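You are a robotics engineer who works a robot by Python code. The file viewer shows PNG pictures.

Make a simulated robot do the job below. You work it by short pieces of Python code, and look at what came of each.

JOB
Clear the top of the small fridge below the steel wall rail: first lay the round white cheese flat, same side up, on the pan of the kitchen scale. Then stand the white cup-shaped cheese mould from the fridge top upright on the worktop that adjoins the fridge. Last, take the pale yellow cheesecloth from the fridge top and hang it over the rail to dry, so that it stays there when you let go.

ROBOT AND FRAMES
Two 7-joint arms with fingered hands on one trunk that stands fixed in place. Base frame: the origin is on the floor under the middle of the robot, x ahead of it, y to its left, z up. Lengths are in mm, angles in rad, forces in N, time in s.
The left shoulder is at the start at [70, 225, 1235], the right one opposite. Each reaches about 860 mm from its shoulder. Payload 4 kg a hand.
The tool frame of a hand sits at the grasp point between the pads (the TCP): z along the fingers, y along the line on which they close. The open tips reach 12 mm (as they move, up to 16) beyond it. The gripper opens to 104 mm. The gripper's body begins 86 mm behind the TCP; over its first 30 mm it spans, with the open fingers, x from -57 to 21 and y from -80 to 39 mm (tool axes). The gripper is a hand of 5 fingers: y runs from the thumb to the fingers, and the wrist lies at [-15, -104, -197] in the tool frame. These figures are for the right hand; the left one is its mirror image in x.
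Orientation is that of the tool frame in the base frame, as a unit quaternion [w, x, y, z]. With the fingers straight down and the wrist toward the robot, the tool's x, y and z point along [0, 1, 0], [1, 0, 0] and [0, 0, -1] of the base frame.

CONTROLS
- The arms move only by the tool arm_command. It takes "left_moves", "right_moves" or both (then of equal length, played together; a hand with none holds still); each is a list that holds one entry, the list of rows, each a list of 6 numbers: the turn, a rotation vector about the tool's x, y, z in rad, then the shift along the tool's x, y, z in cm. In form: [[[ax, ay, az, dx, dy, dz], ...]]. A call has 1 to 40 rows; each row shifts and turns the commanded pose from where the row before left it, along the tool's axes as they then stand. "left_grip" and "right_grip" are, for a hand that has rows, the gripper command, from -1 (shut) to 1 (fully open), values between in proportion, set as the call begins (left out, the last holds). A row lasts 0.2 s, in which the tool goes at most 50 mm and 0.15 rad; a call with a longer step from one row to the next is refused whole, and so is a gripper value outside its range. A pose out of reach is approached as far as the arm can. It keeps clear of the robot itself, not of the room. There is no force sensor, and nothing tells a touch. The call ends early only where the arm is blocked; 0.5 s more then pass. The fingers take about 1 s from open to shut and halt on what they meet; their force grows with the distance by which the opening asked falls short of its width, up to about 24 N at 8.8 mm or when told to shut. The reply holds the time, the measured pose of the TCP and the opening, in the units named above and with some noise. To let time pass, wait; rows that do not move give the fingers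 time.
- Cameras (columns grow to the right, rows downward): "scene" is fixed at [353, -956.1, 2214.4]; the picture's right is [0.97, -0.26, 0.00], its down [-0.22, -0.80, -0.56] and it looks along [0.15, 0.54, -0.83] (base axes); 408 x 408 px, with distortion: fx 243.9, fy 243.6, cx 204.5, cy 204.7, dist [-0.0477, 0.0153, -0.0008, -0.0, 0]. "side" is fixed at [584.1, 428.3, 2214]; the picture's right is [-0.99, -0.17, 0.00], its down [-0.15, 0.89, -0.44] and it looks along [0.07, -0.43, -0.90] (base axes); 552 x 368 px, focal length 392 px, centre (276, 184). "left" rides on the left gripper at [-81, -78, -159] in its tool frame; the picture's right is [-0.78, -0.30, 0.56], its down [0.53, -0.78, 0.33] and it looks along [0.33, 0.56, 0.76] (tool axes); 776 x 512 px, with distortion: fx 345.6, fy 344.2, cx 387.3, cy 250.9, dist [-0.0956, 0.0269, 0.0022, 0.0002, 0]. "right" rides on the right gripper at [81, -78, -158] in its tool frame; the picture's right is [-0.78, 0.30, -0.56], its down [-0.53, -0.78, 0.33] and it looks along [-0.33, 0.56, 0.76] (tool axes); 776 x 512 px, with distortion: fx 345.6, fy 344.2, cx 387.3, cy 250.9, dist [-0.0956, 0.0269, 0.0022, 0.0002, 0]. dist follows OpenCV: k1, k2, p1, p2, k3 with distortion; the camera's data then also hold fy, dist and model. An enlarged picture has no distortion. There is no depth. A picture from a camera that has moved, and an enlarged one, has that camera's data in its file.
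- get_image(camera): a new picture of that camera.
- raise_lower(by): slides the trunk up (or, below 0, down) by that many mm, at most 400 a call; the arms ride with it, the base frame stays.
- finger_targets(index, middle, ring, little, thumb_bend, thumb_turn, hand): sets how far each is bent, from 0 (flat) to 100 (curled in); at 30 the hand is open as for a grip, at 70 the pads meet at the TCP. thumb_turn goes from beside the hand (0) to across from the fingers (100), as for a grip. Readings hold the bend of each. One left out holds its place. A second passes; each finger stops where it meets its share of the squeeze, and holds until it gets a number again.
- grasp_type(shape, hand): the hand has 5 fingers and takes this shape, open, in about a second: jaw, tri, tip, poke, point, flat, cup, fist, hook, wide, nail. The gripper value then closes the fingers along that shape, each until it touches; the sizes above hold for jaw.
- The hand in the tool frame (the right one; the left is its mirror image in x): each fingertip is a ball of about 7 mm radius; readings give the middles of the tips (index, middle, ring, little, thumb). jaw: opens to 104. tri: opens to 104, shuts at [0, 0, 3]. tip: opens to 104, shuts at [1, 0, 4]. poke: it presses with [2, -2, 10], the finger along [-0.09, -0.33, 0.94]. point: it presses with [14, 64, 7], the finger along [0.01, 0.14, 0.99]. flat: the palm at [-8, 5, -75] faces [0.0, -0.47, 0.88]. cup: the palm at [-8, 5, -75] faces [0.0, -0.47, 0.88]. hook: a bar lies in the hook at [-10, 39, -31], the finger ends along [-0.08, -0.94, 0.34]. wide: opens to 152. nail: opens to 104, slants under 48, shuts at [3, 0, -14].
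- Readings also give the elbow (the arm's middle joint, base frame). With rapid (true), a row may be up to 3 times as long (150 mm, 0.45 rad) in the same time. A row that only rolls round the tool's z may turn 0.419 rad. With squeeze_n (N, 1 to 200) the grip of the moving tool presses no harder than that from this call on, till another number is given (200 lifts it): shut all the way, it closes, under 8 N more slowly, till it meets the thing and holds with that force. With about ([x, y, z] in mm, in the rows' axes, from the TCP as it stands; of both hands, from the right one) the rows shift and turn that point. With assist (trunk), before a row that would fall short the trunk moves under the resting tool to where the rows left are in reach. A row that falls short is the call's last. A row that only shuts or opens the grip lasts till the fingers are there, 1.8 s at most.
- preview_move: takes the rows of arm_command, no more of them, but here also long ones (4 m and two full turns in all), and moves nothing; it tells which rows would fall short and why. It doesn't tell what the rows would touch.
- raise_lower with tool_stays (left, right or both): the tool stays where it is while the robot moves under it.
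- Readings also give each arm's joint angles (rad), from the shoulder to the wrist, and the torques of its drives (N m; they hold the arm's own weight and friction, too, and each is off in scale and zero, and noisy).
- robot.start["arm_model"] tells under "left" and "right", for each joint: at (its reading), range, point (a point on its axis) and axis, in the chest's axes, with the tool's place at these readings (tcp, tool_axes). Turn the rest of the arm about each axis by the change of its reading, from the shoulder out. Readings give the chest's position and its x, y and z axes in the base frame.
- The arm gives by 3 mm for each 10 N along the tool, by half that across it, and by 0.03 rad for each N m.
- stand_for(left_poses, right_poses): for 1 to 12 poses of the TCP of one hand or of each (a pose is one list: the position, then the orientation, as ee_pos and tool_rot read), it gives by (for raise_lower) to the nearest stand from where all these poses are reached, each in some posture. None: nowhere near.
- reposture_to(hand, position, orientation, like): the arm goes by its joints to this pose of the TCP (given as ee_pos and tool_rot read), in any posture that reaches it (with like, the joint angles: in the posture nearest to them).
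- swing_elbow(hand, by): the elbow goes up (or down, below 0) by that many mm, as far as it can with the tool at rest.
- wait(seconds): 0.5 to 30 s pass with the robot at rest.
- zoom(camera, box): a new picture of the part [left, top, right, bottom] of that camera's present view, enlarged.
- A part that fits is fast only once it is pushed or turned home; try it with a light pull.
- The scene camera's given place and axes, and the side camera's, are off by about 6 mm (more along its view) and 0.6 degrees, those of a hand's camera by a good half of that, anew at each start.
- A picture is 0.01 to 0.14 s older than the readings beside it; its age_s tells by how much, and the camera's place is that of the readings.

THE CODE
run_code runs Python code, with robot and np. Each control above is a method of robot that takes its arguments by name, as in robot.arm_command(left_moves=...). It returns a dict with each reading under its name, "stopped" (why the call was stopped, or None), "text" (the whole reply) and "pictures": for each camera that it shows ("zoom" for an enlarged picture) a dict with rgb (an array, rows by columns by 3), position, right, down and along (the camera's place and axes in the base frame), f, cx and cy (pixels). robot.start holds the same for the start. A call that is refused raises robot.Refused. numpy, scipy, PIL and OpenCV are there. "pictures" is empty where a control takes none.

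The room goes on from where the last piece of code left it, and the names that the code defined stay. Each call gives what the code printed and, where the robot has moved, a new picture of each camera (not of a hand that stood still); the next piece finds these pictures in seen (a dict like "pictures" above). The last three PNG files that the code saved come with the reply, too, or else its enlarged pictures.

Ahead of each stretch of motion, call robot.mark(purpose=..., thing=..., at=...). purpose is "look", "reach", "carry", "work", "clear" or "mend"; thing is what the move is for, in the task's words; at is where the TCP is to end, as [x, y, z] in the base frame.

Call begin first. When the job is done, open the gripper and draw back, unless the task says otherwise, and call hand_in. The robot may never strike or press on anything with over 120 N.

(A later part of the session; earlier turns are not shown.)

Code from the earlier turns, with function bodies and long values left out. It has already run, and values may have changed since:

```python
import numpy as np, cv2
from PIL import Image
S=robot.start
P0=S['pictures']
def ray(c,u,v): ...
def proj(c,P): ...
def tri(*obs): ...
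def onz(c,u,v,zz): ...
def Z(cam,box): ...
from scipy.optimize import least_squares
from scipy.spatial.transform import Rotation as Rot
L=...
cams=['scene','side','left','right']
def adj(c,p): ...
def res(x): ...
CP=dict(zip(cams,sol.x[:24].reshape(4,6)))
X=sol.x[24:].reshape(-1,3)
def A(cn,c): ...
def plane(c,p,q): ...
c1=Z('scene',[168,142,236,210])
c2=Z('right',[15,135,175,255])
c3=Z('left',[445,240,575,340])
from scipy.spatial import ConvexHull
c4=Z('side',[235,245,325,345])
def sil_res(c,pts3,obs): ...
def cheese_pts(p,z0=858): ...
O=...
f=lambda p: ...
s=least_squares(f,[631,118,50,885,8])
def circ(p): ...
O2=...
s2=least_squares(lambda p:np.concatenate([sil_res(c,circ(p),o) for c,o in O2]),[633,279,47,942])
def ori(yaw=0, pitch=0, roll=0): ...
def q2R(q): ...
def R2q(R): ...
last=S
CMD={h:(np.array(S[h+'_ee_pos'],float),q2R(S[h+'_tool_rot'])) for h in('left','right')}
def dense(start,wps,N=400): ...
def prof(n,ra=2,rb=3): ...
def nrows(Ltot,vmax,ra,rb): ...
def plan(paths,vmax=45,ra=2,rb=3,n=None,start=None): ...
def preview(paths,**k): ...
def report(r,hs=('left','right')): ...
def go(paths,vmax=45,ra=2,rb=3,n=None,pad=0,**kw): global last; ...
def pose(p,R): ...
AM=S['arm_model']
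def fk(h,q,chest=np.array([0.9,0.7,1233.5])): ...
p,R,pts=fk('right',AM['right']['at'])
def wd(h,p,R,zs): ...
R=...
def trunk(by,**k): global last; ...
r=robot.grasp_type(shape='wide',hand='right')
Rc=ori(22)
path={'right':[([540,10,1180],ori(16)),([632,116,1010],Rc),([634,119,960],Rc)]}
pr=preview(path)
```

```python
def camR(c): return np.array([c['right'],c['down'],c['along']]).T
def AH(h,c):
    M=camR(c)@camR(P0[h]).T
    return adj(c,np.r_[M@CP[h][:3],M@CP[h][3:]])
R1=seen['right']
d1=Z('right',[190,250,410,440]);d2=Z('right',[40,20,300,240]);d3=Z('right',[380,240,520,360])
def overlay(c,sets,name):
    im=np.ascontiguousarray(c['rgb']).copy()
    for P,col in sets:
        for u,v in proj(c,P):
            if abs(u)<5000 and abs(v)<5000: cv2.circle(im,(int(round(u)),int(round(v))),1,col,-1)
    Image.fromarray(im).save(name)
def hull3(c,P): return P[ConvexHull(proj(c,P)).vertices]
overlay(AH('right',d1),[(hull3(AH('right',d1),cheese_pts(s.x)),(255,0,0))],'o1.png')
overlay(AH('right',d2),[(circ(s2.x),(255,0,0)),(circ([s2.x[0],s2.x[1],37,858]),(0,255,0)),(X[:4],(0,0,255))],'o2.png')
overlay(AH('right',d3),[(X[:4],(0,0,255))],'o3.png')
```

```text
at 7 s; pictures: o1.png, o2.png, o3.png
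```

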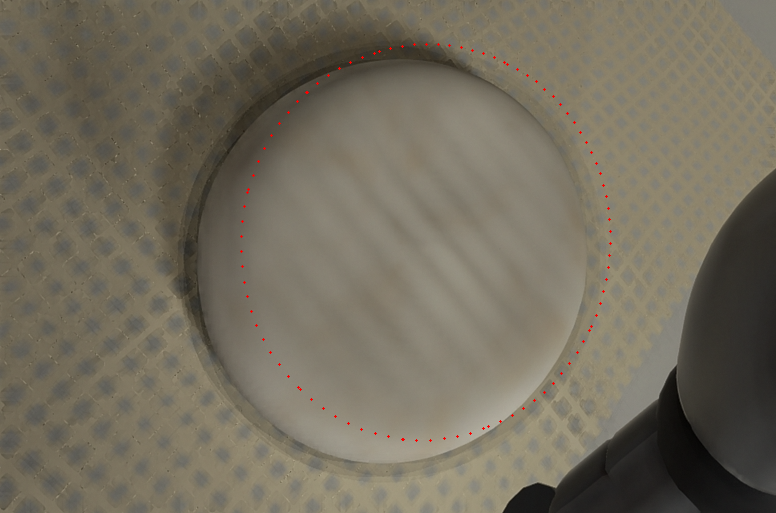

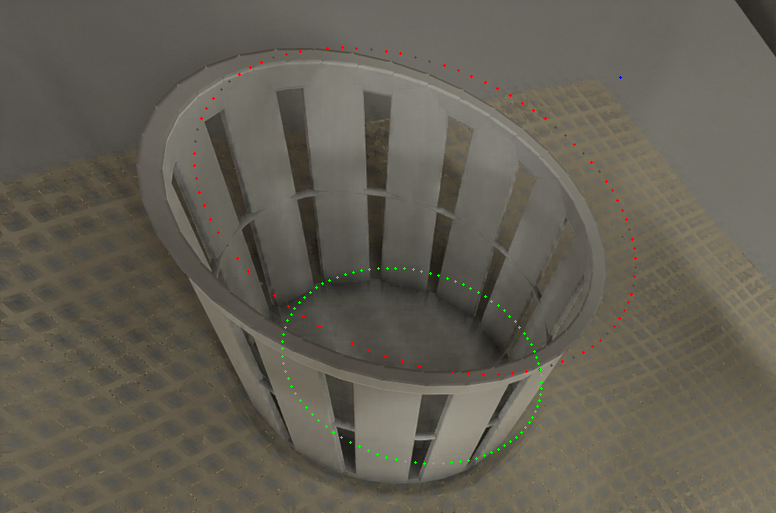

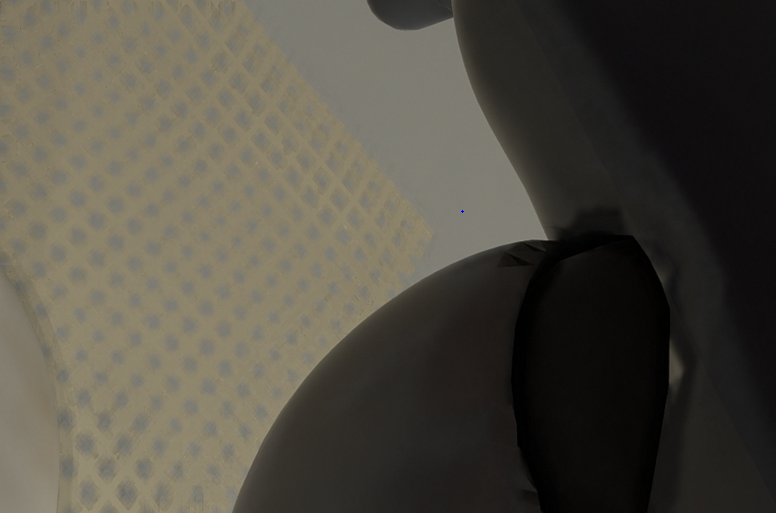

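```python
def tipsW(r,h): return np.array(r[h+'_ee_pos'])+q2R(r[h+'_tool_rot']).apply(np.array(r[h+'_fingertips']))
T1=tipsW(last,'right');print(T1)
e1=Z('scene',[168,135,236,203]);e2=Z('side',[240,225,332,295]);e3=Z('right',[290,160,500,512])
def ov2(c,P,name,rad=7,sc=2):
    im=cv2.resize(np.ascontiguousarray(c['rgb']),None,fx=sc,fy=sc,interpolation=cv2.INTER_CUBIC)
    im=(255*(im/255.)**0.6).astype(np.uint8)
    for p,(u,v) in zip(P,proj(c,P)):
        rr=rad*c['f']/((p-c['position'])@c['along'])
        cv2.circle(im,(int((u+.5)*sc),int((v+.5)*sc)),int(rr*sc),(255,0,0),1)
    Image.fromarray(im).save(name)
ov2(A('scene',e1),T1,'o1.png');ov2(A('side',e2),T1,'o2.png');ov2(e3,T1,'o3.png')
```

```text
[[702.09979574 151.82377739 965.95776458]
 [709.61833823 136.84622702 966.24845971]
 [715.50507958 120.35231671 969.45426678]
 [718.02991532 104.23465363 989.28192779]
 [564.14654458  89.91543369 968.64802006]]
at 7 s; pictures: o1.png, o2.png, o3.png
```

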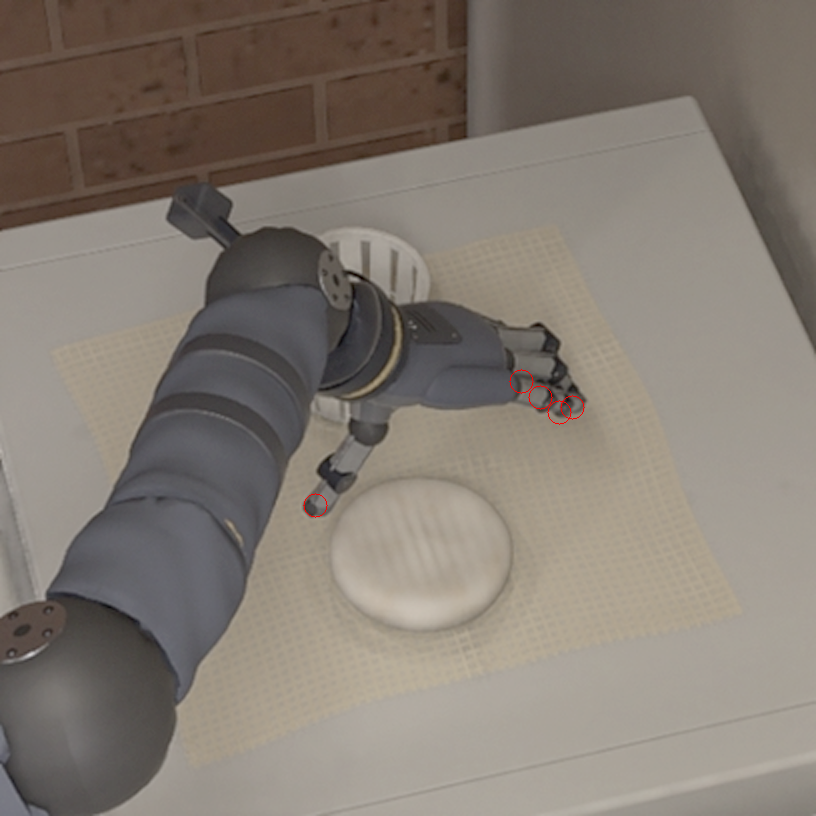

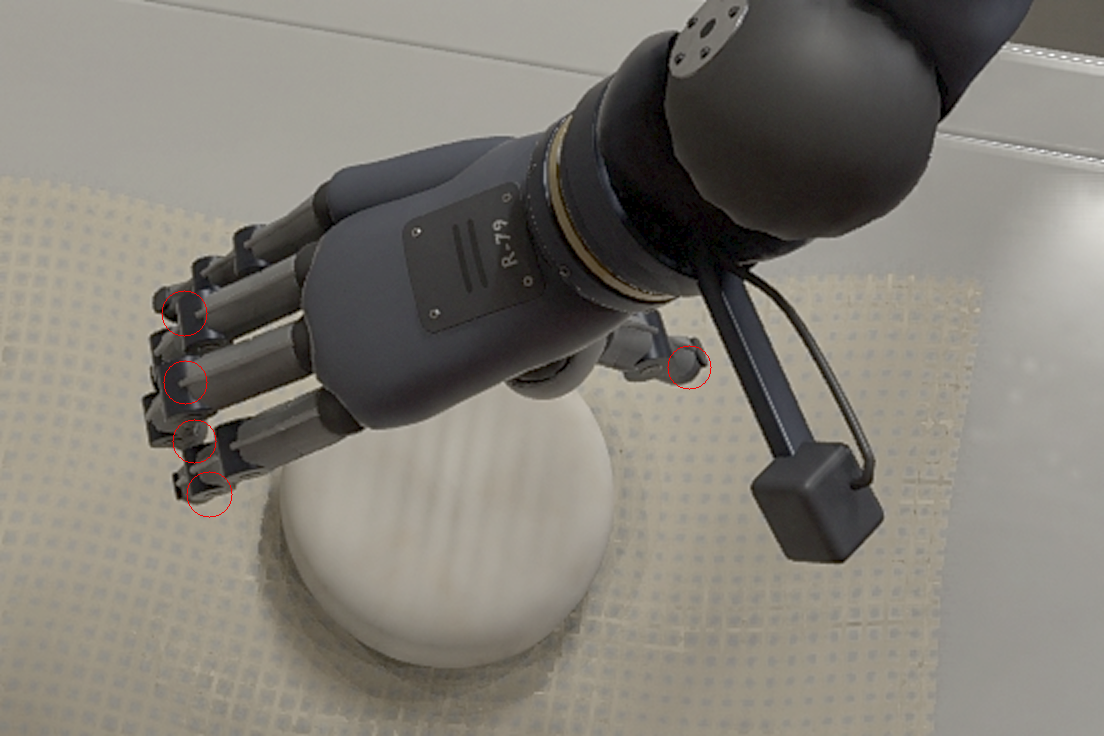

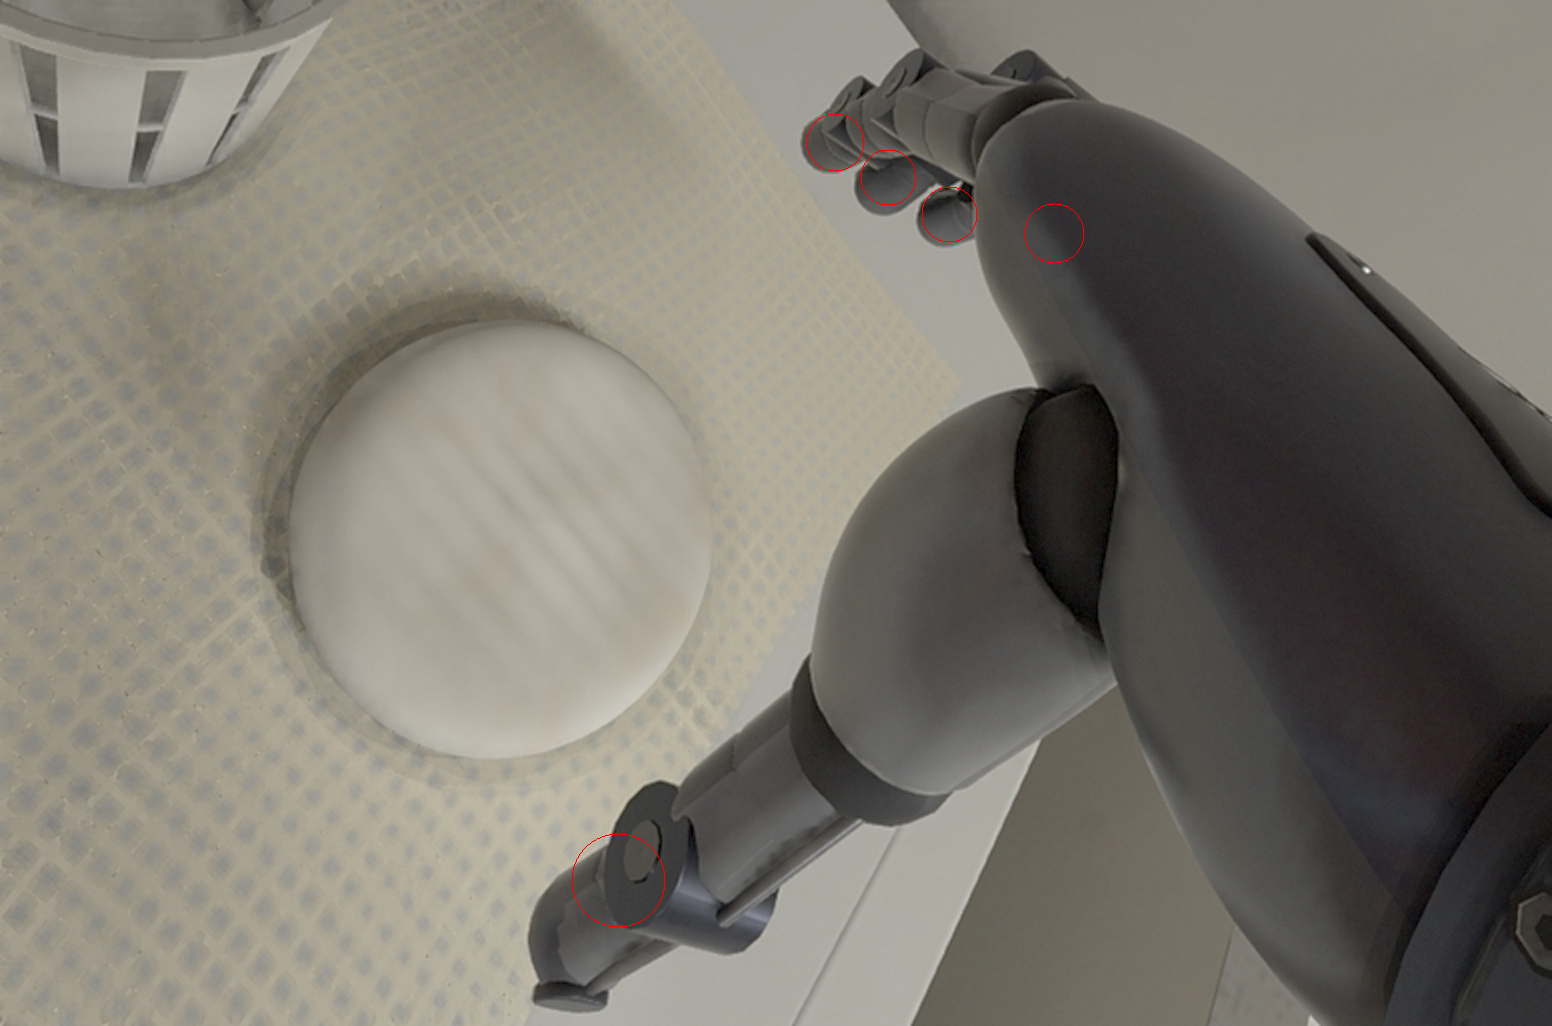

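```python
TL1=tipsW(last,'left');L1=seen['left']
e4=Z('left',[290,170,500,460]);ov2(e4,TL1,'o1.png')
e5=Z('left',[370,130,710,400])
Image.fromarray(e5['rgb']).save('o2.png');Image.fromarray(d2['rgb']).save('o3.png')
```

```text
at 7 s; pictures: o1.png, o2.png, o3.png
```

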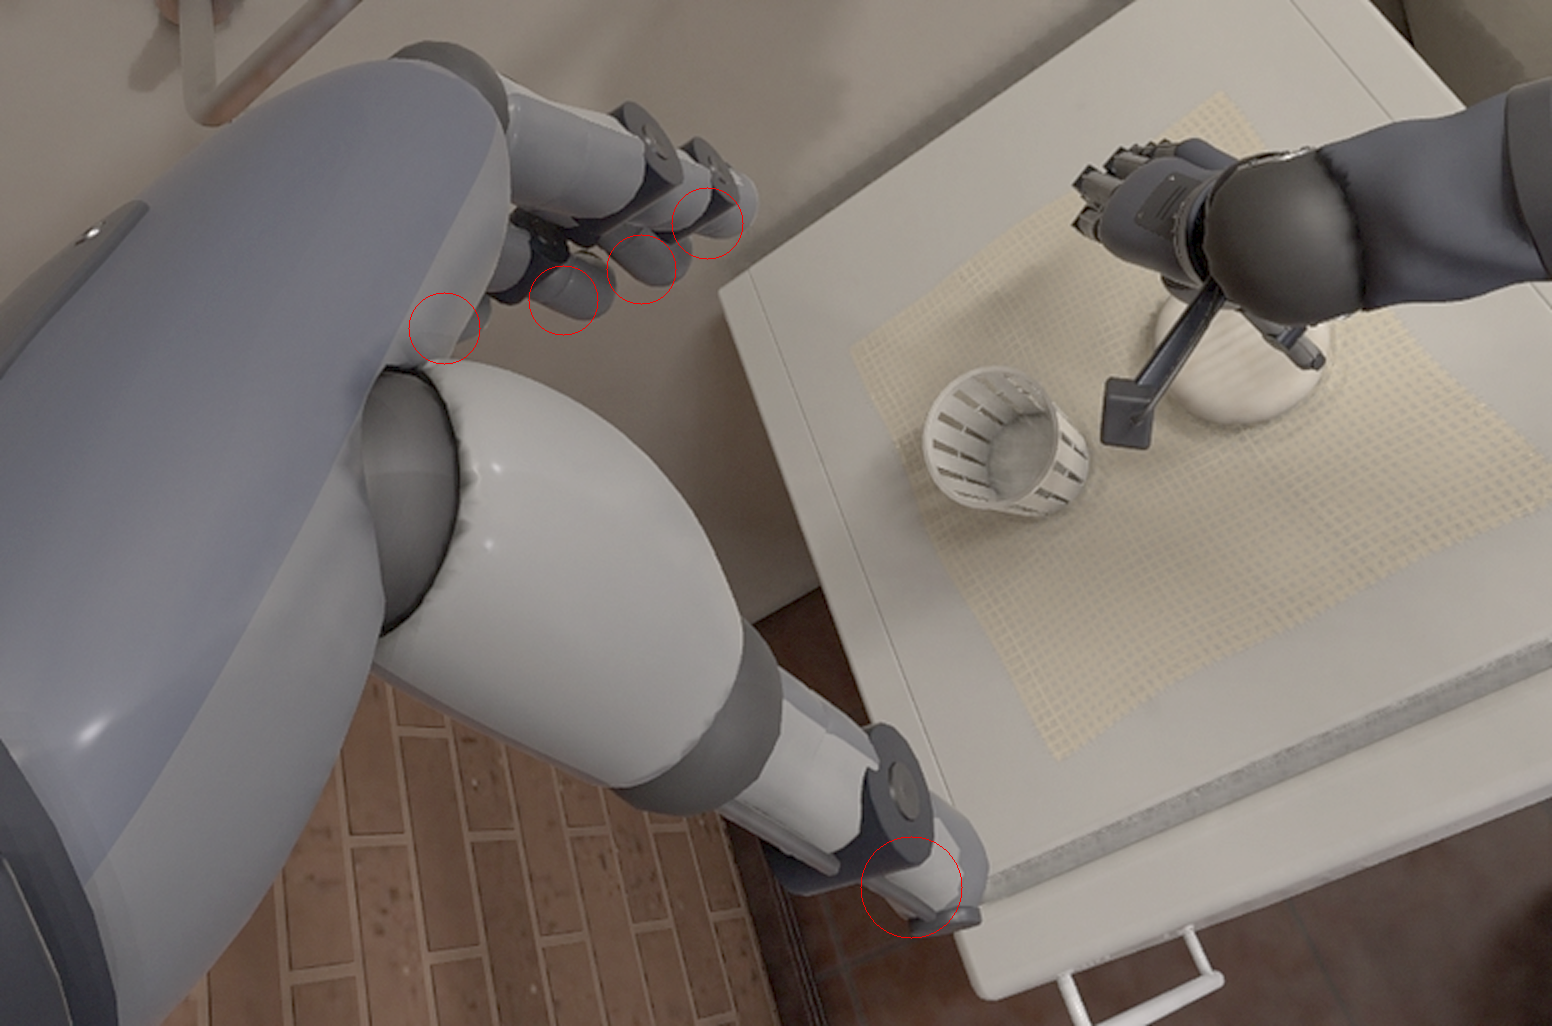

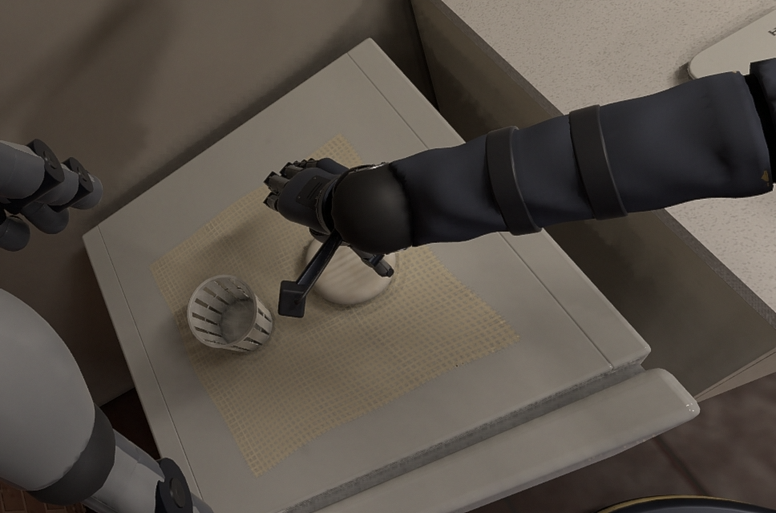

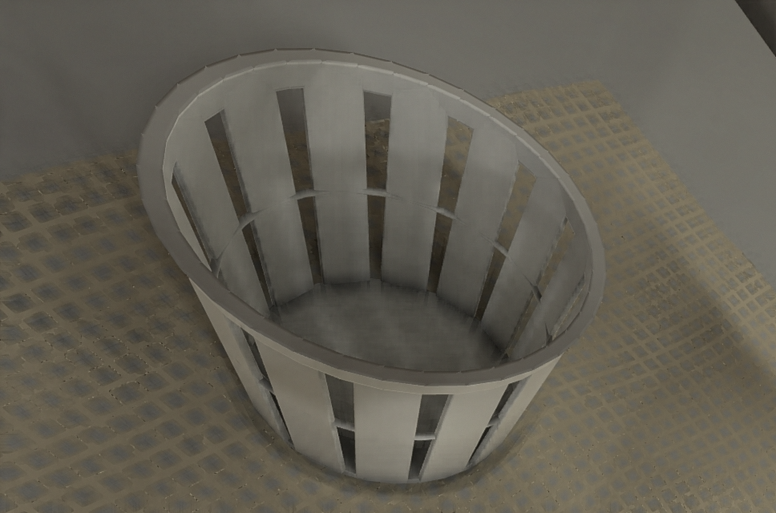

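```python
L['cFR']+=[('right',d3,433,238),('left',e5,338,133)]
L['cFL']+=[('right',d2,603,79),('left',e5,149,265)]
L['cNR']+=[('left',e5,521,339)];L['cNL']+=[('left',e5,255,477)]
L['frFR']+=[('left',e5,370,38)];L['frFL']+=[('left',e5,82,235)]
L.pop('mould',None)
h2=lambda u,v:(u/2-.5,v/2-.5)
KN=[('right',e3,T1[0],h2(831,144)),('right',e3,T1[1],h2(884,186)),('right',e3,T1[2],h2(946,218)),('right',e3,T1[4],h2(576,936)),
('left',e4,TL1[0],h2(723,204)),('left',e4,TL1[1],h2(657,253)),('left',e4,TL1[2],h2(579,286)),('left',e4,TL1[4],h2(938,868)),
('scene',e1,T1[4],h2(316,505)),('side',e2,T1[4],h2(686,361)),('side',e2,T1[3],h2(173,302)),('left',e5,T1[4],(386,269))]
SC=[('scene',c1,O[0][1]),('right',c2,O[1][1]),('left',c3,O[2][1]),
('right',d1,[(198,265),(587,245),(405,59),(385,464),(255,113),(535,112),(253,405),(525,405)]),
('side',c4,[(203,100),(320,100),(262,41),(262,160)])]
SM=[('scene',c1,O2[0][1]),('right',c2,O2[1][1]),('left',c3,O2[2][1]),('right',d2,[(137,165),(606,270),(295,48),(156,106),(450,82),(560,168),(400,383),(500,381)]),('side',c4,[(174,267),(287,267),(230,208),(230,326)])]
def AC(cn,c,cp):
    if cn in('left','right'):
        M=camR(c);return adj(c,np.r_[M@cp[:3],M@cp[3:]])
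    M=camR(c);return adj(c,np.r_[M@cp[:3],M@cp[3:]])
names=list(L);X0=np.array([tri(*[o[1:] for o in L[n]])[0] for n in names])
sg={'scene':np.r_[6,6,12,[.0105]*3],'side':np.r_[6,6,12,[.0105]*3],'left':np.r_[3.5,3.5,7,[.006]*3],'right':np.r_[3.5,3.5,7,[.006]*3]}
def res(x,verbose=False):
    cp=dict(zip(cams,x[:24].reshape(4,6)));ch=x[24:29];mo=x[29:33];X=x[33:].reshape(-1,3);r=[]
    for c in cams: r+=list(cp[c]/sg[c])
    def w(cn,c,P):
        mmpp=((P-c['position'])@c['along'])/c['f'];return 1/np.hypot(1.0,0.7/mmpp)
    for n,P in zip(names,X):
        for cn,c,u,v in L[n]: r+=list((proj(AC(cn,c,cp[cn]),P)[0]-[u,v])*w(cn,c,P))
    for cn,c,P,uv in KN:
        e=(proj(AC(cn,c,cp[cn]),P)[0]-uv);r+=list(e*w(cn,c,P)*.7)
        if verbose: print('tip',cn,e.round(1))
    zc_=X[[names.index(n) for n in('cFR','cNR','cFL','cNL')],2];r+=list((zc_-zc_.mean())/1.)
    CPt=cheese_pts(ch,zc_.mean()+1);MPt=circ(mo)
    for cn,c,o in SC:
        e=sil_res(AC(cn,c,cp[cn]),CPt,o);r+=list(e*w(cn,c,CPt[0])*.6)
        if verbose: print('ch',cn,e.round(1))
    for cn,c,o in SM:
        e=sil_res(AC(cn,c,cp[cn]),MPt,o);r+=list(e*w(cn,c,MPt[0])*.6)
        if verbose: print('mo',cn,e.round(1))
    r.append((X[names.index('wtF'),2]-X[names.index('wtN'),2])/1.0)
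    return np.array(r)
x0=np.r_[np.zeros(24),s.x,s2.x,X0.ravel()]
sol=least_squares(res,x0,loss='soft_l1',x_scale=np.r_[np.tile([1,1,1,.001,.001,.001],4),np.ones(len(x0)-24)],max_nfev=25)
CP2=dict(zip(cams,sol.x[:24].reshape(4,6)));X=sol.x[33:].reshape(-1,3);res(sol.x,True)
np.set_printoptions(suppress=True)
for c in cams: print(c,CP2[c].round(4))
print('cheese',sol.x[24:29].round(1),'mould',sol.x[29:33].round(1))
for n,P in zip(names,X): print(n,P.round(1),[ (proj(AC(cn,c,CP2[cn]),P)[0]-[u,v]).round(1).tolist() for cn,c,u,v in L[n]])
def A(cn,c): return AC(cn,c,CP2[cn])
```

```text
tip right [-1.1  0.8]
tip right [ 0.5 -1.6]
tip right [0.8 2.2]
tip right [1.8 1.6]
tip left [0.6 1.7]
tip left [0.3 0.4]
tip left [ 0.4 -0.3]
tip left [-2.5 -2.6]
tip scene [ 2.  -1.8]
tip side [-2.   0.1]
tip side [1.7 1. ]
tip left [-2.6  0.9]
ch scene [-0.8 -0.9 -0.   0.9 -0.1 -0.3  0.   0. ]
ch right [ 1.3  1.5 -2.4  1.2 -2.4 -0.3 -1.2 -1.7]
ch left [-0.6 -3.4  0.9  0.8 -0.5 -0.2 -1.4 -2. ]
ch right [ 2.8  1.  -2.3  0.2  7.5  2.9 -0.2  1.6]
ch side [ 0.  -0.5  0.4  0.8]
mo scene [ 1.  -0.3 -0.3  1.6]
mo right [ 0.8  0.6 -0.8  0.4]
mo left [ 1.5 -2.2 -0.  -1.2]
mo right [-0.   0.2  0.3  0.1  1.  -2.9 -0.6  0.3]
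mo side [ 0.3 -0.2  0.7 -1.2]
scene [ 3.2726 -0.57   -2.6999 -0.0026 -0.0042  0.0031]
side [-1.7588 -0.3074  4.0883 -0.0033  0.0035 -0.0057]
left [-2.9533  1.5254 -0.919  -0.0067 -0.0009  0.0012]
right [ 3.6213 -1.7825 10.1889  0.0001 -0.0048 -0.0108]
cheese [630.8 119.6  54.8 883.4  16. ] mould [630.3 279.1  47.6 936.5]
cFR [806.7  36.7 852.1] [[1.2, -0.0], [-0.8, 0.1], [0.2, 1.2], [-0.4, 1.0], [1.1, -8.3], [1.2, 0.1]]
cNR [465.6  14.  852.2] [[0.8, 1.4], [1.1, 0.4], [0.5, -0.9], [-0.7, 0.5], [-0.8, -0.8]]
cFL [791.7 375.6 852.1] [[-1.0, -0.9], [-0.8, -1.0], [0.0, 0.6], [-1.8, -0.2], [-0.7, -0.0], [0.1, 0.1]]
cNL [450.  355.  852.4] [[-0.3, 0.0], [-0.2, 1.1], [0.3, 1.0], [-0.1, -0.5]]
frFR [915.7 -72.1 849.8] [[0.7, 0.1], [0.5, 0.1], [-0.2, 0.5], [-0.4, 0.2], [-0.7, -0.3]]
frFL [915.4 469.7 851.4] [[0.1, -0.5], [-0.1, 0.1], [-0.2, 0.5]]
wtF [ 946.8 -148.8  911.6] [[-0.1, -0.4], [0.1, -0.8], [0.2, 0.0], [-0.4, -0.0]]
wtN [ 329.4 -151.3  911.8] [[0.2, 0.4], [0.1, 0.5], [-0.5, 0.1]]
red [ 808.2 -286.2  967.3] [[1.1, 0.4], [-0.0, 0.1], [0.2, 0.9], [0.3, -0.6]]
blue [ 826.3 -454.3  991.3] [[1.8, -0.4], [-0.2, 0.3], [0.1, 0.2], [-0.7, 0.3]]
T [ 424.  -382.8  928.4] [[-1.0, 0.1], [-0.4, -1.0], [0.2, 0.1]]
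dot [ 497.5 -279.7  928. ] [[-1.3, 0.1], [-0.9, -0.2], [0.1, -0.0], [0.5, -0.3]]
hex [ 599.2 -326.7  928.4] [[-1.4, 0.4], [-0.7, -0.9], [0.2, -0.1], [0.1, -0.1]]
flR [ 948.4  -68.4 1349.8] [[-2.6, 0.4], [0.1, -0.4], [0.4, -0.2], [-0.2, -1.2]]
at 7 s; pictures: none, as the robot has not moved
```

```python
robot.mark(purpose='reach',thing='round white cheese',at=[629,123,866])
go({'right':[([629.3,123.6,915],Rc),([629,123.8,866],Rc)]},vmax=25,ra=1,rb=2)
def grip(pad=1,**kw):
    global last
    hs=[h for h in('left','right') if h+'_grip' in kw]
    r=robot.arm_command(**{h+'_moves':[[[0.]*6]*pad] for h in hs},**kw);last=r;report(r,hs);return r
grip(right_grip=-1,squeeze_n=10)
```

```text
t 8.7 stopped None chest [1.6, 0.4, 1134.8]
right pos [631.6 124.  865.1] err [ 2.6  0.2 -0.9] rot err [-0.003  0.007 -0.002] w 135.4 bend [20.0, 21.0, 19.0, 10.0, 0.0, 100.0]
   tips [[6.3, 75.1, -6.8], [-10.4, 76.5, -7.1], [-27.9, 75.8, -10.3], [-43.8, 72.0, -30.1], [0.2, -76.0, -8.4]]
   q [1.581, -0.026, -1.836, 1.145, 1.14, -0.923, 1.019] elbow [397.9, -196.3, 1132.6] tq [20.13, -0.46, 6.58, -1.11, -0.58, 0.46, 0.02]
t 10.4 stopped None chest [1.5, 0.5, 1134.9]
right pos [630.1 123.3 865.3] err [ 1.1 -0.5 -0.7] rot err [-0.003  0.007 -0.002] w 105.0 bend [31.0, 33.0, 36.0, 36.0, 37.0, 97.0]
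   tips [[5.6, 56.1, 2.9], [-10.6, 55.8, 4.2], [-27.4, 52.2, -0.2], [-43.1, 51.9, -16.4], [0.6, -63.0, 0.2]]
   q [1.583, -0.026, -1.836, 1.147, 1.141, -0.923, 1.019] elbow [398.9, -198.2, 1135.2] tq [20.25, 0.27, 6.34, -1.12, -0.62, 0.17, -0.04]
at 11 s; pictures: scene, right, side
```

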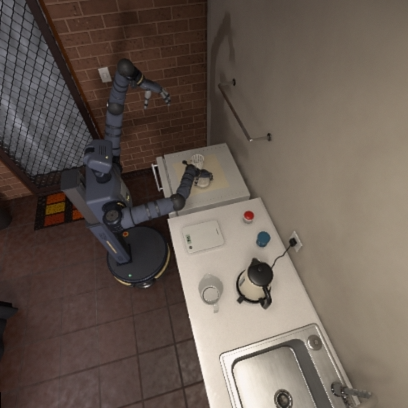

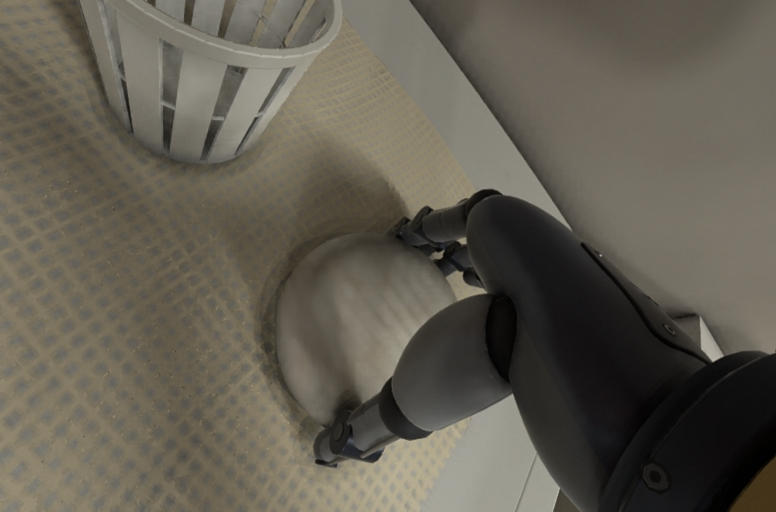

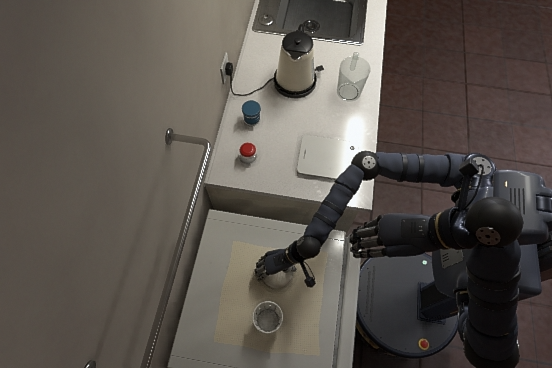

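```python
robot.mark(purpose='carry',thing='round white cheese',at=[525,-327,941])
go({'right':[([629,123,895],Rc),([624,105,950],ori(21))]},vmax=25,ra=2,rb=1)
f1=Z('scene',[168,140,236,208])
```

```text
t 12.2 stopped None chest [1.1, -0.4, 1133.7]
right pos [625.9 103.2 951.4] err [ 1.9 -1.8  1.4] rot err [-0.002  0.001 -0.002] w 101.3 bend [31.0, 33.0, 36.0, 37.0, 34.0, 97.0]
   tips [[6.4, 55.8, 3.9], [-11.0, 55.1, 4.2], [-28.7, 52.9, 0.1], [-43.0, 51.4, -16.3], [-1.3, -63.6, -0.3]]
   q [1.724, 0.058, -1.756, 1.262, 1.243, -1.044, 0.99] elbow [397.8, -222.1, 1181.2] tq [21.74, 0.47, 8.09, -1.92, -0.69, 0.53, -0.01]
at 12 s; pictures: scene, right, side, 077_zoom.png
```

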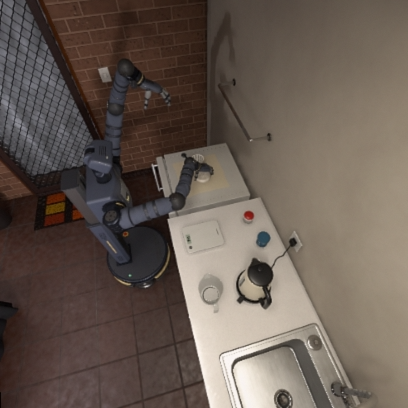

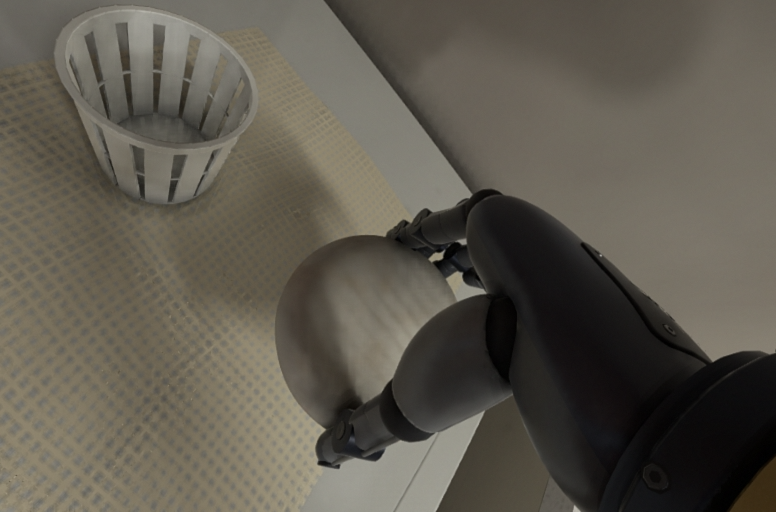

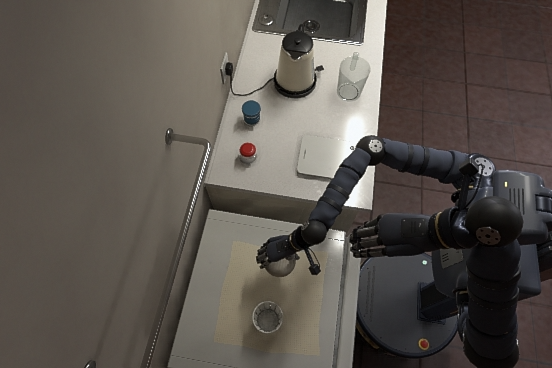

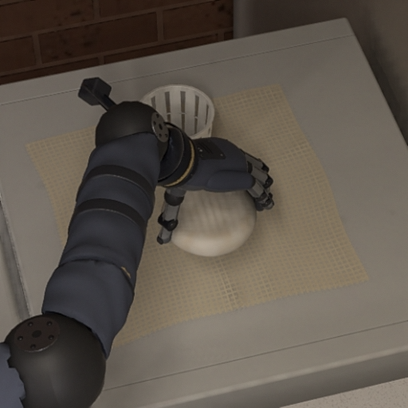

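```python
Rs_=ori(0)
path={'right':[([605,10,1005],ori(17)),([550,-220,1015],ori(5)),([525,-320,985],Rs_),([524,-322,962],Rs_)]}
pr=preview(path,vmax=40)
if 'every row' in pr['text']:
    go(path,vmax=40)
    f2=Z('scene',[170,200,238,268])
```

```text
15 rows: every row is in reach
right fingertips at the last pose, as now bent (base frame): [[581.0, -317.0, 958.0], [580.0, -334.0, 958.0], [577.0, -351.0, 962.0], [576.0, -365.0, 978.0], [462.0, -323.0, 962.0]]
t 15.7 stopped None chest [0.7, -0.5, 1133.8]
right pos [ 524.6 -322.   961.7] err [ 0.6  0.  -0.3] rot err [ 0.    -0.     0.003] w 93.9 bend [33.0, 33.0, 36.0, 37.0, 34.0, 97.0]
   tips [[4.7, 56.2, 3.5], [-11.0, 55.1, 4.2], [-25.9, 51.5, 1.0], [-43.0, 51.4, -16.3], [-1.6, -61.8, 1.0]]
   q [1.855, 1.279, -1.819, 2.044, 1.176, -1.105, 0.869] elbow [181.0, -536.4, 1162.6] tq [12.78, -2.78, 8.84, -0.74, -0.71, 0.65, 0.04]
at 16 s; pictures: scene, right, side, 081_zoom.png
```

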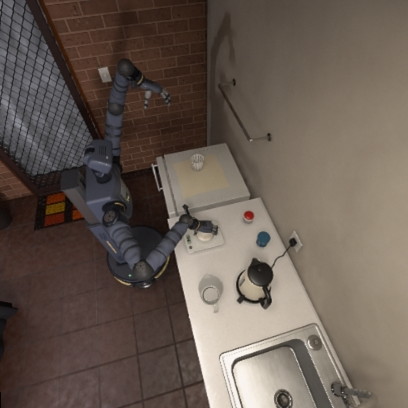

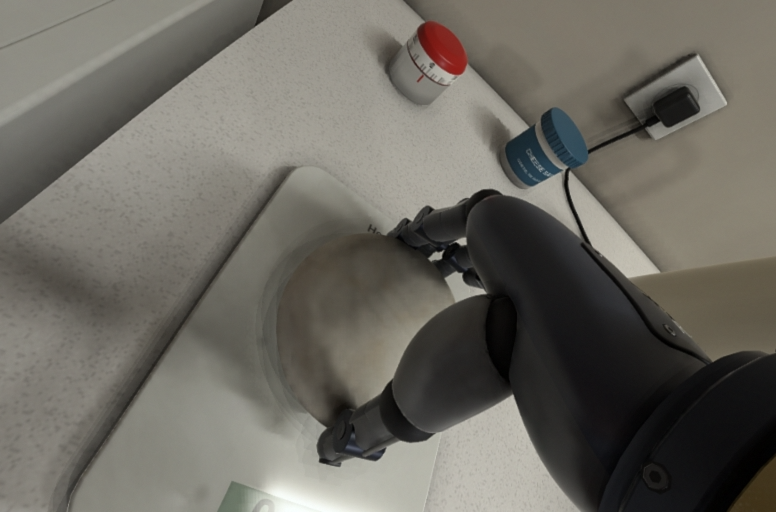

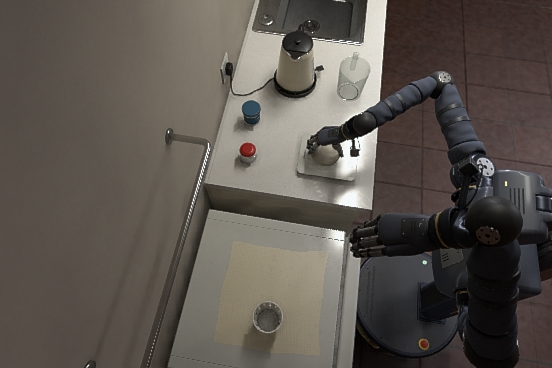

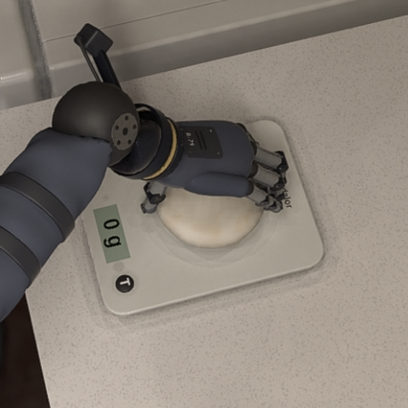

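```python
go({'right':[([524,-322,941],Rs_)]},vmax=8,ra=0,rb=2)
f2=Z('scene',[170,200,238,268])
```

```text
t 16.9 stopped None chest [0.5, -0.7, 1134.1]
right pos [ 524.3 -322.6  945.3] err [ 0.3 -0.6  4.3] rot err [-0.001 -0.001  0.003] w 93.5 bend [33.0, 33.0, 35.0, 37.0, 35.0, 98.0]
   tips [[6.0, 55.3, 3.6], [-10.8, 55.6, 4.3], [-25.9, 51.5, 1.0], [-43.0, 51.4, -16.3], [-0.8, -61.0, 1.3]]
   q [1.813, 1.278, -1.829, 2.046, 1.129, -1.07, 0.895] elbow [182.1, -533.8, 1157.0] tq [9.68, -2.82, 5.78, -0.19, -0.19, 0.18, -0.02]
at 17 s; pictures: scene, right, side, 084_zoom.png
```

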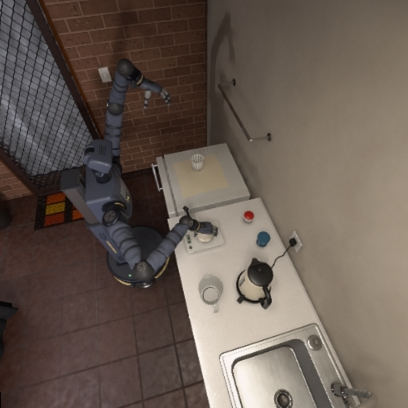

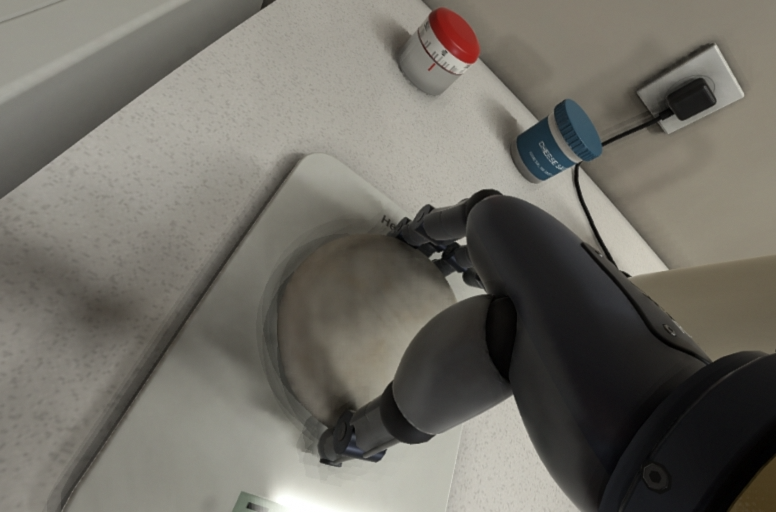

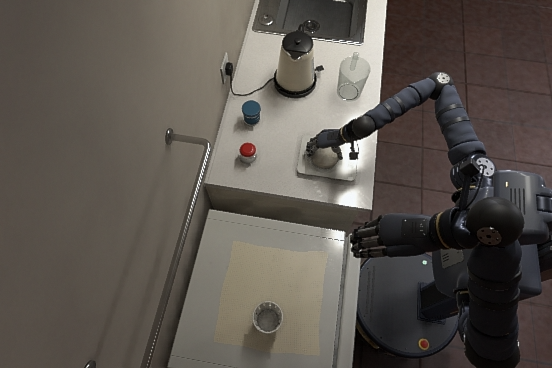

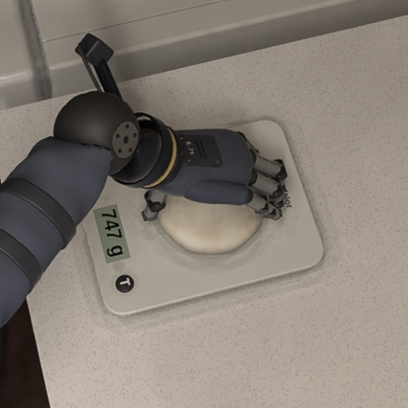

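```python
robot.mark(purpose='clear',thing='round white cheese',at=[520,-320,1030])
grip(right_grip=0.75)
f2=Z('scene',[170,200,238,268])
for roll,yaw in((30,0),(25,10),(35,0)):
    Rm=ori(yaw,0,roll);Rp=ori(yaw-25,0,roll)
    print('R',roll,yaw,wd('right',[630,279,912],Rm,1134))
    preview({'right':[([524,-320,1020],Rs_),([600,100,1040],ori(0,0,20)),([630,279,912],Rm),([630,279,1000],Rm),([700,-230,1040],Rp),([700,-230,975],Rp)]},n=40)
for roll,yaw in((-30,0),(-25,-10),(-35,0)):
    Rm=ori(20,0,roll);Rp=ori(yaw,0,roll)
    print('L',roll,yaw,wd('left',[695,-220,975],Rp,1134))
    preview({'left':[([620,320,1000],Rm),([630,279,912],Rm),([630,279,1000],Rm),([695,-220,1040],Rp),([695,-220,975],Rp)]},n=40)
```

```text
t 18.8 stopped None chest [0.9, -0.9, 1134.0]
right pos [ 524.9 -322.2  939.1] err [ 0.9 -0.2 -1.9] rot err [-0.    -0.     0.003] w 132.7 bend [21.0, 22.0, 20.0, 16.0, 0.0, 100.0]
   tips [[6.4, 72.8, -6.1], [-11.1, 72.7, -4.8], [-26.4, 74.1, -8.6], [-43.4, 67.2, -27.2], [0.2, -74.5, -7.3]]
   q [1.81, 1.278, -1.833, 2.046, 1.124, -1.065, 0.897] elbow [183.2, -534.2, 1157.1] tq [11.81, -2.42, 7.55, -0.33, -0.57, 0.5, 0.01]
R 30 0 604.0
40 rows: every row is in reach
right fingertips at the last pose, as now bent (base frame): [[768.0, -260.0, 983.0], [762.0, -273.0, 973.0], [756.0, -287.0, 969.0], [740.0, -305.0, 977.0], [632.0, -203.0, 981.0]]
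R 25 10 616.0
40 rows: every row is in reach
right fingertips at the last pose, as now bent (base frame): [[772.0, -247.0, 982.0], [768.0, -262.0, 974.0], [765.0, -277.0, 971.0], [752.0, -297.0, 981.0], [629.0, -215.0, 981.0]]
R 35 0 596.0
40 rows: every row is in reach
right fingertips at the last pose, as now bent (base frame): [[768.0, -260.0, 983.0], [762.0, -272.0, 973.0], [756.0, -286.0, 967.0], [740.0, -305.0, 972.0], [632.0, -203.0, 981.0]]
L -30 0 618.0
40 rows: every row is in reach
left fingertips at the last pose, as now bent (base frame): [[753.0, -225.0, 974.0], [754.0, -211.0, 965.0], [755.0, -194.0, 960.0], [752.0, -172.0, 969.0], [636.0, -220.0, 972.0]]
L -25 -10 633.0
40 rows: every row is in reach
left fingertips at the last pose, as now bent (base frame): [[751.0, -235.0, 974.0], [755.0, -221.0, 966.0], [759.0, -204.0, 962.0], [760.0, -182.0, 973.0], [637.0, -209.0, 972.0]]
L -35 0 611.0
40 rows: every row is in reach
left fingertips at the last pose, as now bent (base frame): [[753.0, -225.0, 975.0], [754.0, -212.0, 964.0], [755.0, -195.0, 958.0], [752.0, -172.0, 965.0], [636.0, -220.0, 972.0]]
at 19 s; pictures: scene, right, side, 087_zoom.png
```

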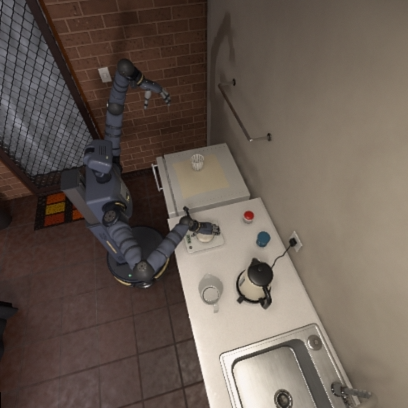

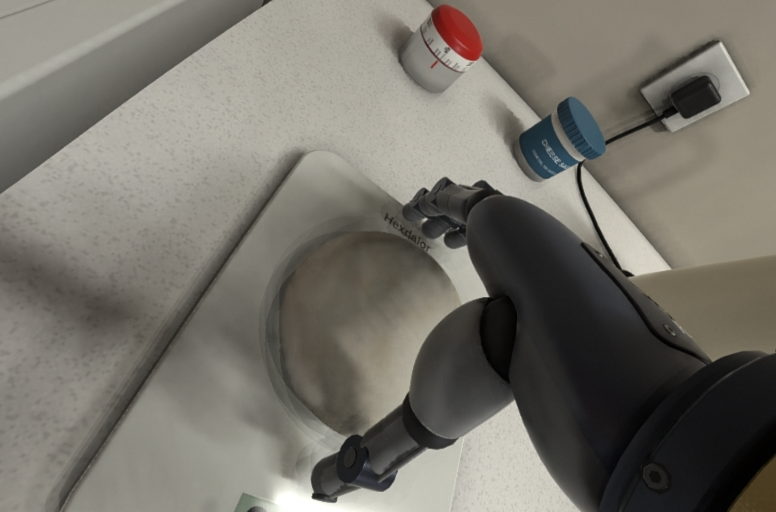

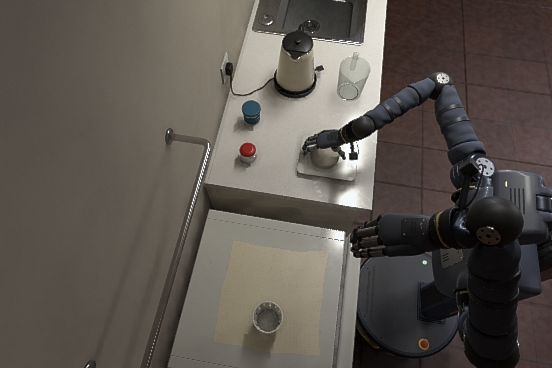

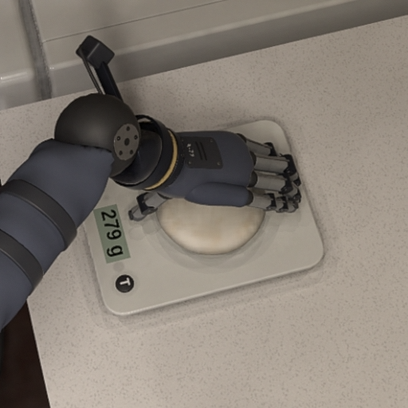

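```python
Rm=ori(0,0,30)
mark_done=False
up={'right':[([524,-322,975],Rs_),([535,-270,1025],ori(0,0,3)),([600,80,1050],ori(0,0,22)),([628,245,1005],Rm),([629.5,277,945],Rm),([629.5,282,916],Rm)]}
pr=preview(up,vmax=46)
rows,poses=plan(up,vmax=46);print(poses['right'][0].round(0))
if 'every row' in pr['text']:
    robot.mark(purpose='reach',thing='white cup-shaped cheese mould',at=[630,282,916])
    go(up,vmax=46,pad=1)
    f1=Z('scene',[165,130,233,198])
```

```text
19 rows: every row is in reach
right fingertips at the last pose, as now bent (base frame): [[704.0, 284.0, 924.0], [704.0, 270.0, 914.0], [705.0, 254.0, 910.0], [698.0, 231.0, 917.0], [557.0, 278.0, 921.0]]
[[ 524. -322.  956.]
 [ 525. -319.  986.]
 [ 531. -289. 1017.]
 [ 540. -247. 1029.]
 [ 548. -203. 1035.]
 [ 557. -159. 1040.]
 [ 565. -115. 1044.]
 [ 573.  -71. 1046.]
 [ 581.  -27. 1048.]
 [ 589.   18. 1049.]
 [ 597.   62. 1050.]
 [ 605.  106. 1049.]
 [ 613.  150. 1042.]
 [ 621.  192. 1030.]
 [ 627.  233. 1012.]
 [ 629.  264.  980.]
 [ 629.  276.  949.]
 [ 630.  281.  927.]
 [ 630.  282.  916.]]
t 23.2 stopped None chest [0.4, 0.3, 1135.4]
right pos [631.  280.5 915. ] err [ 1.5 -1.5 -1. ] rot err [-0.     0.002  0.003] w 132.7 bend [22.0, 22.0, 20.0, 15.0, 0.0, 100.0]
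   tips [[6.4, 72.8, -6.1], [-11.2, 74.3, -5.3], [-26.4, 74.1, -8.6], [-43.4, 67.2, -27.2], [0.2, -74.5, -7.3]]
   q [1.471, -0.325, -1.621, 0.798, 0.993, -0.834, 1.527] elbow [374.4, -102.5, 1105.5] tq [19.22, -0.57, 5.27, 0.54, -0.59, 0.62, 0.01]
at 23 s; pictures: scene, right, side, 097_zoom.png
```

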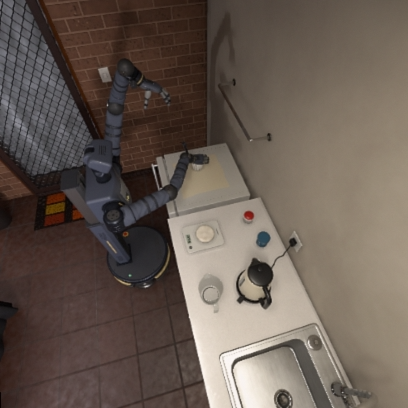

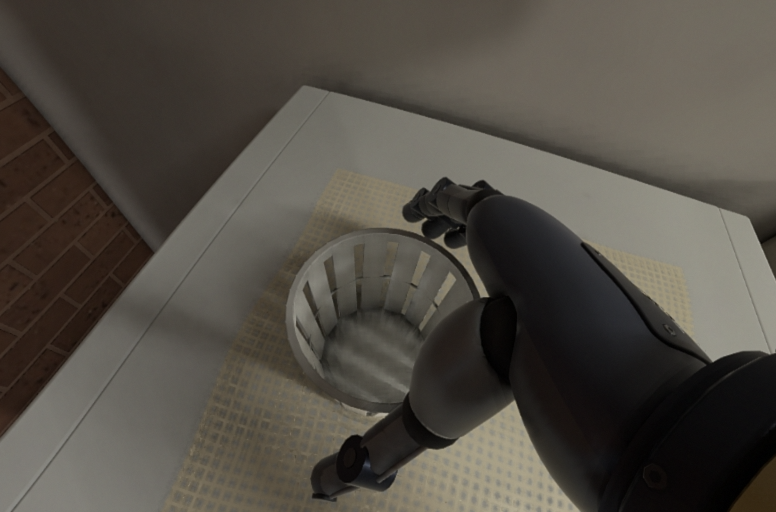

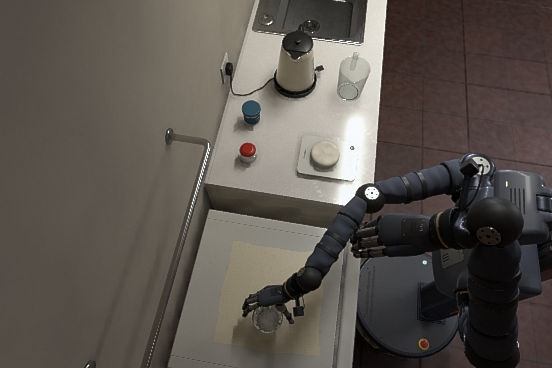

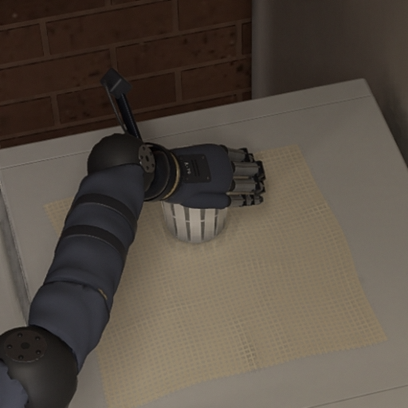

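```python
R2=seen['right'];c=A('right',R2)
mo=sol.x[29:33]
obs=[(286,312),(378,228),(320,250),(440,245),(480,295),(305,375),(345,405),(380,413)]
sm=least_squares(lambda p:sil_res(c,circ([p[0],p[1],47.6,p[2]]),obs),[630,279,937]);print(sm.x,sm.fun.round(1))
print('cloth FL',onz(c,338,170,852),'FR',onz(c,683,268,852),'fridge',onz(c,303,85,851),onz(c,748,216,851))
if np.hypot(sm.x[0]-631,sm.x[1]-279)<6:
    grip(right_grip=-1,squeeze_n=6)
```

```text
[629.88050057 277.06208345 935.78542838] [-0.2  0.4 -1.   0.5 -0.   1.1  0.2 -0.9]
cloth FL [788.9 371.  852. ] FR [803.1  31.  852. ] fridge [912.1 469.5 851. ] [916.4 -68.7 851. ]
t 24.9 stopped None chest [0.4, 0.3, 1135.4]
right pos [629.9 281.4 916.3] err [ 0.4 -0.6  0.3] rot err [-0.     0.002  0.003] w 97.2 bend [28.0, 38.0, 40.0, 50.0, 2.0, 97.0]
   tips [[6.1, 60.5, 2.9], [-10.8, 49.2, 3.6], [-28.3, 48.3, 0.0], [-42.4, 36.1, -11.9], [0.7, -65.3, -1.2]]
   q [1.473, -0.323, -1.62, 0.799, 0.995, -0.836, 1.527] elbow [373.7, -102.1, 1105.4] tq [19.04, -0.8, 5.17, 0.03, -0.47, 0.56, -0.09]
at 25 s; pictures: scene, right, side
```

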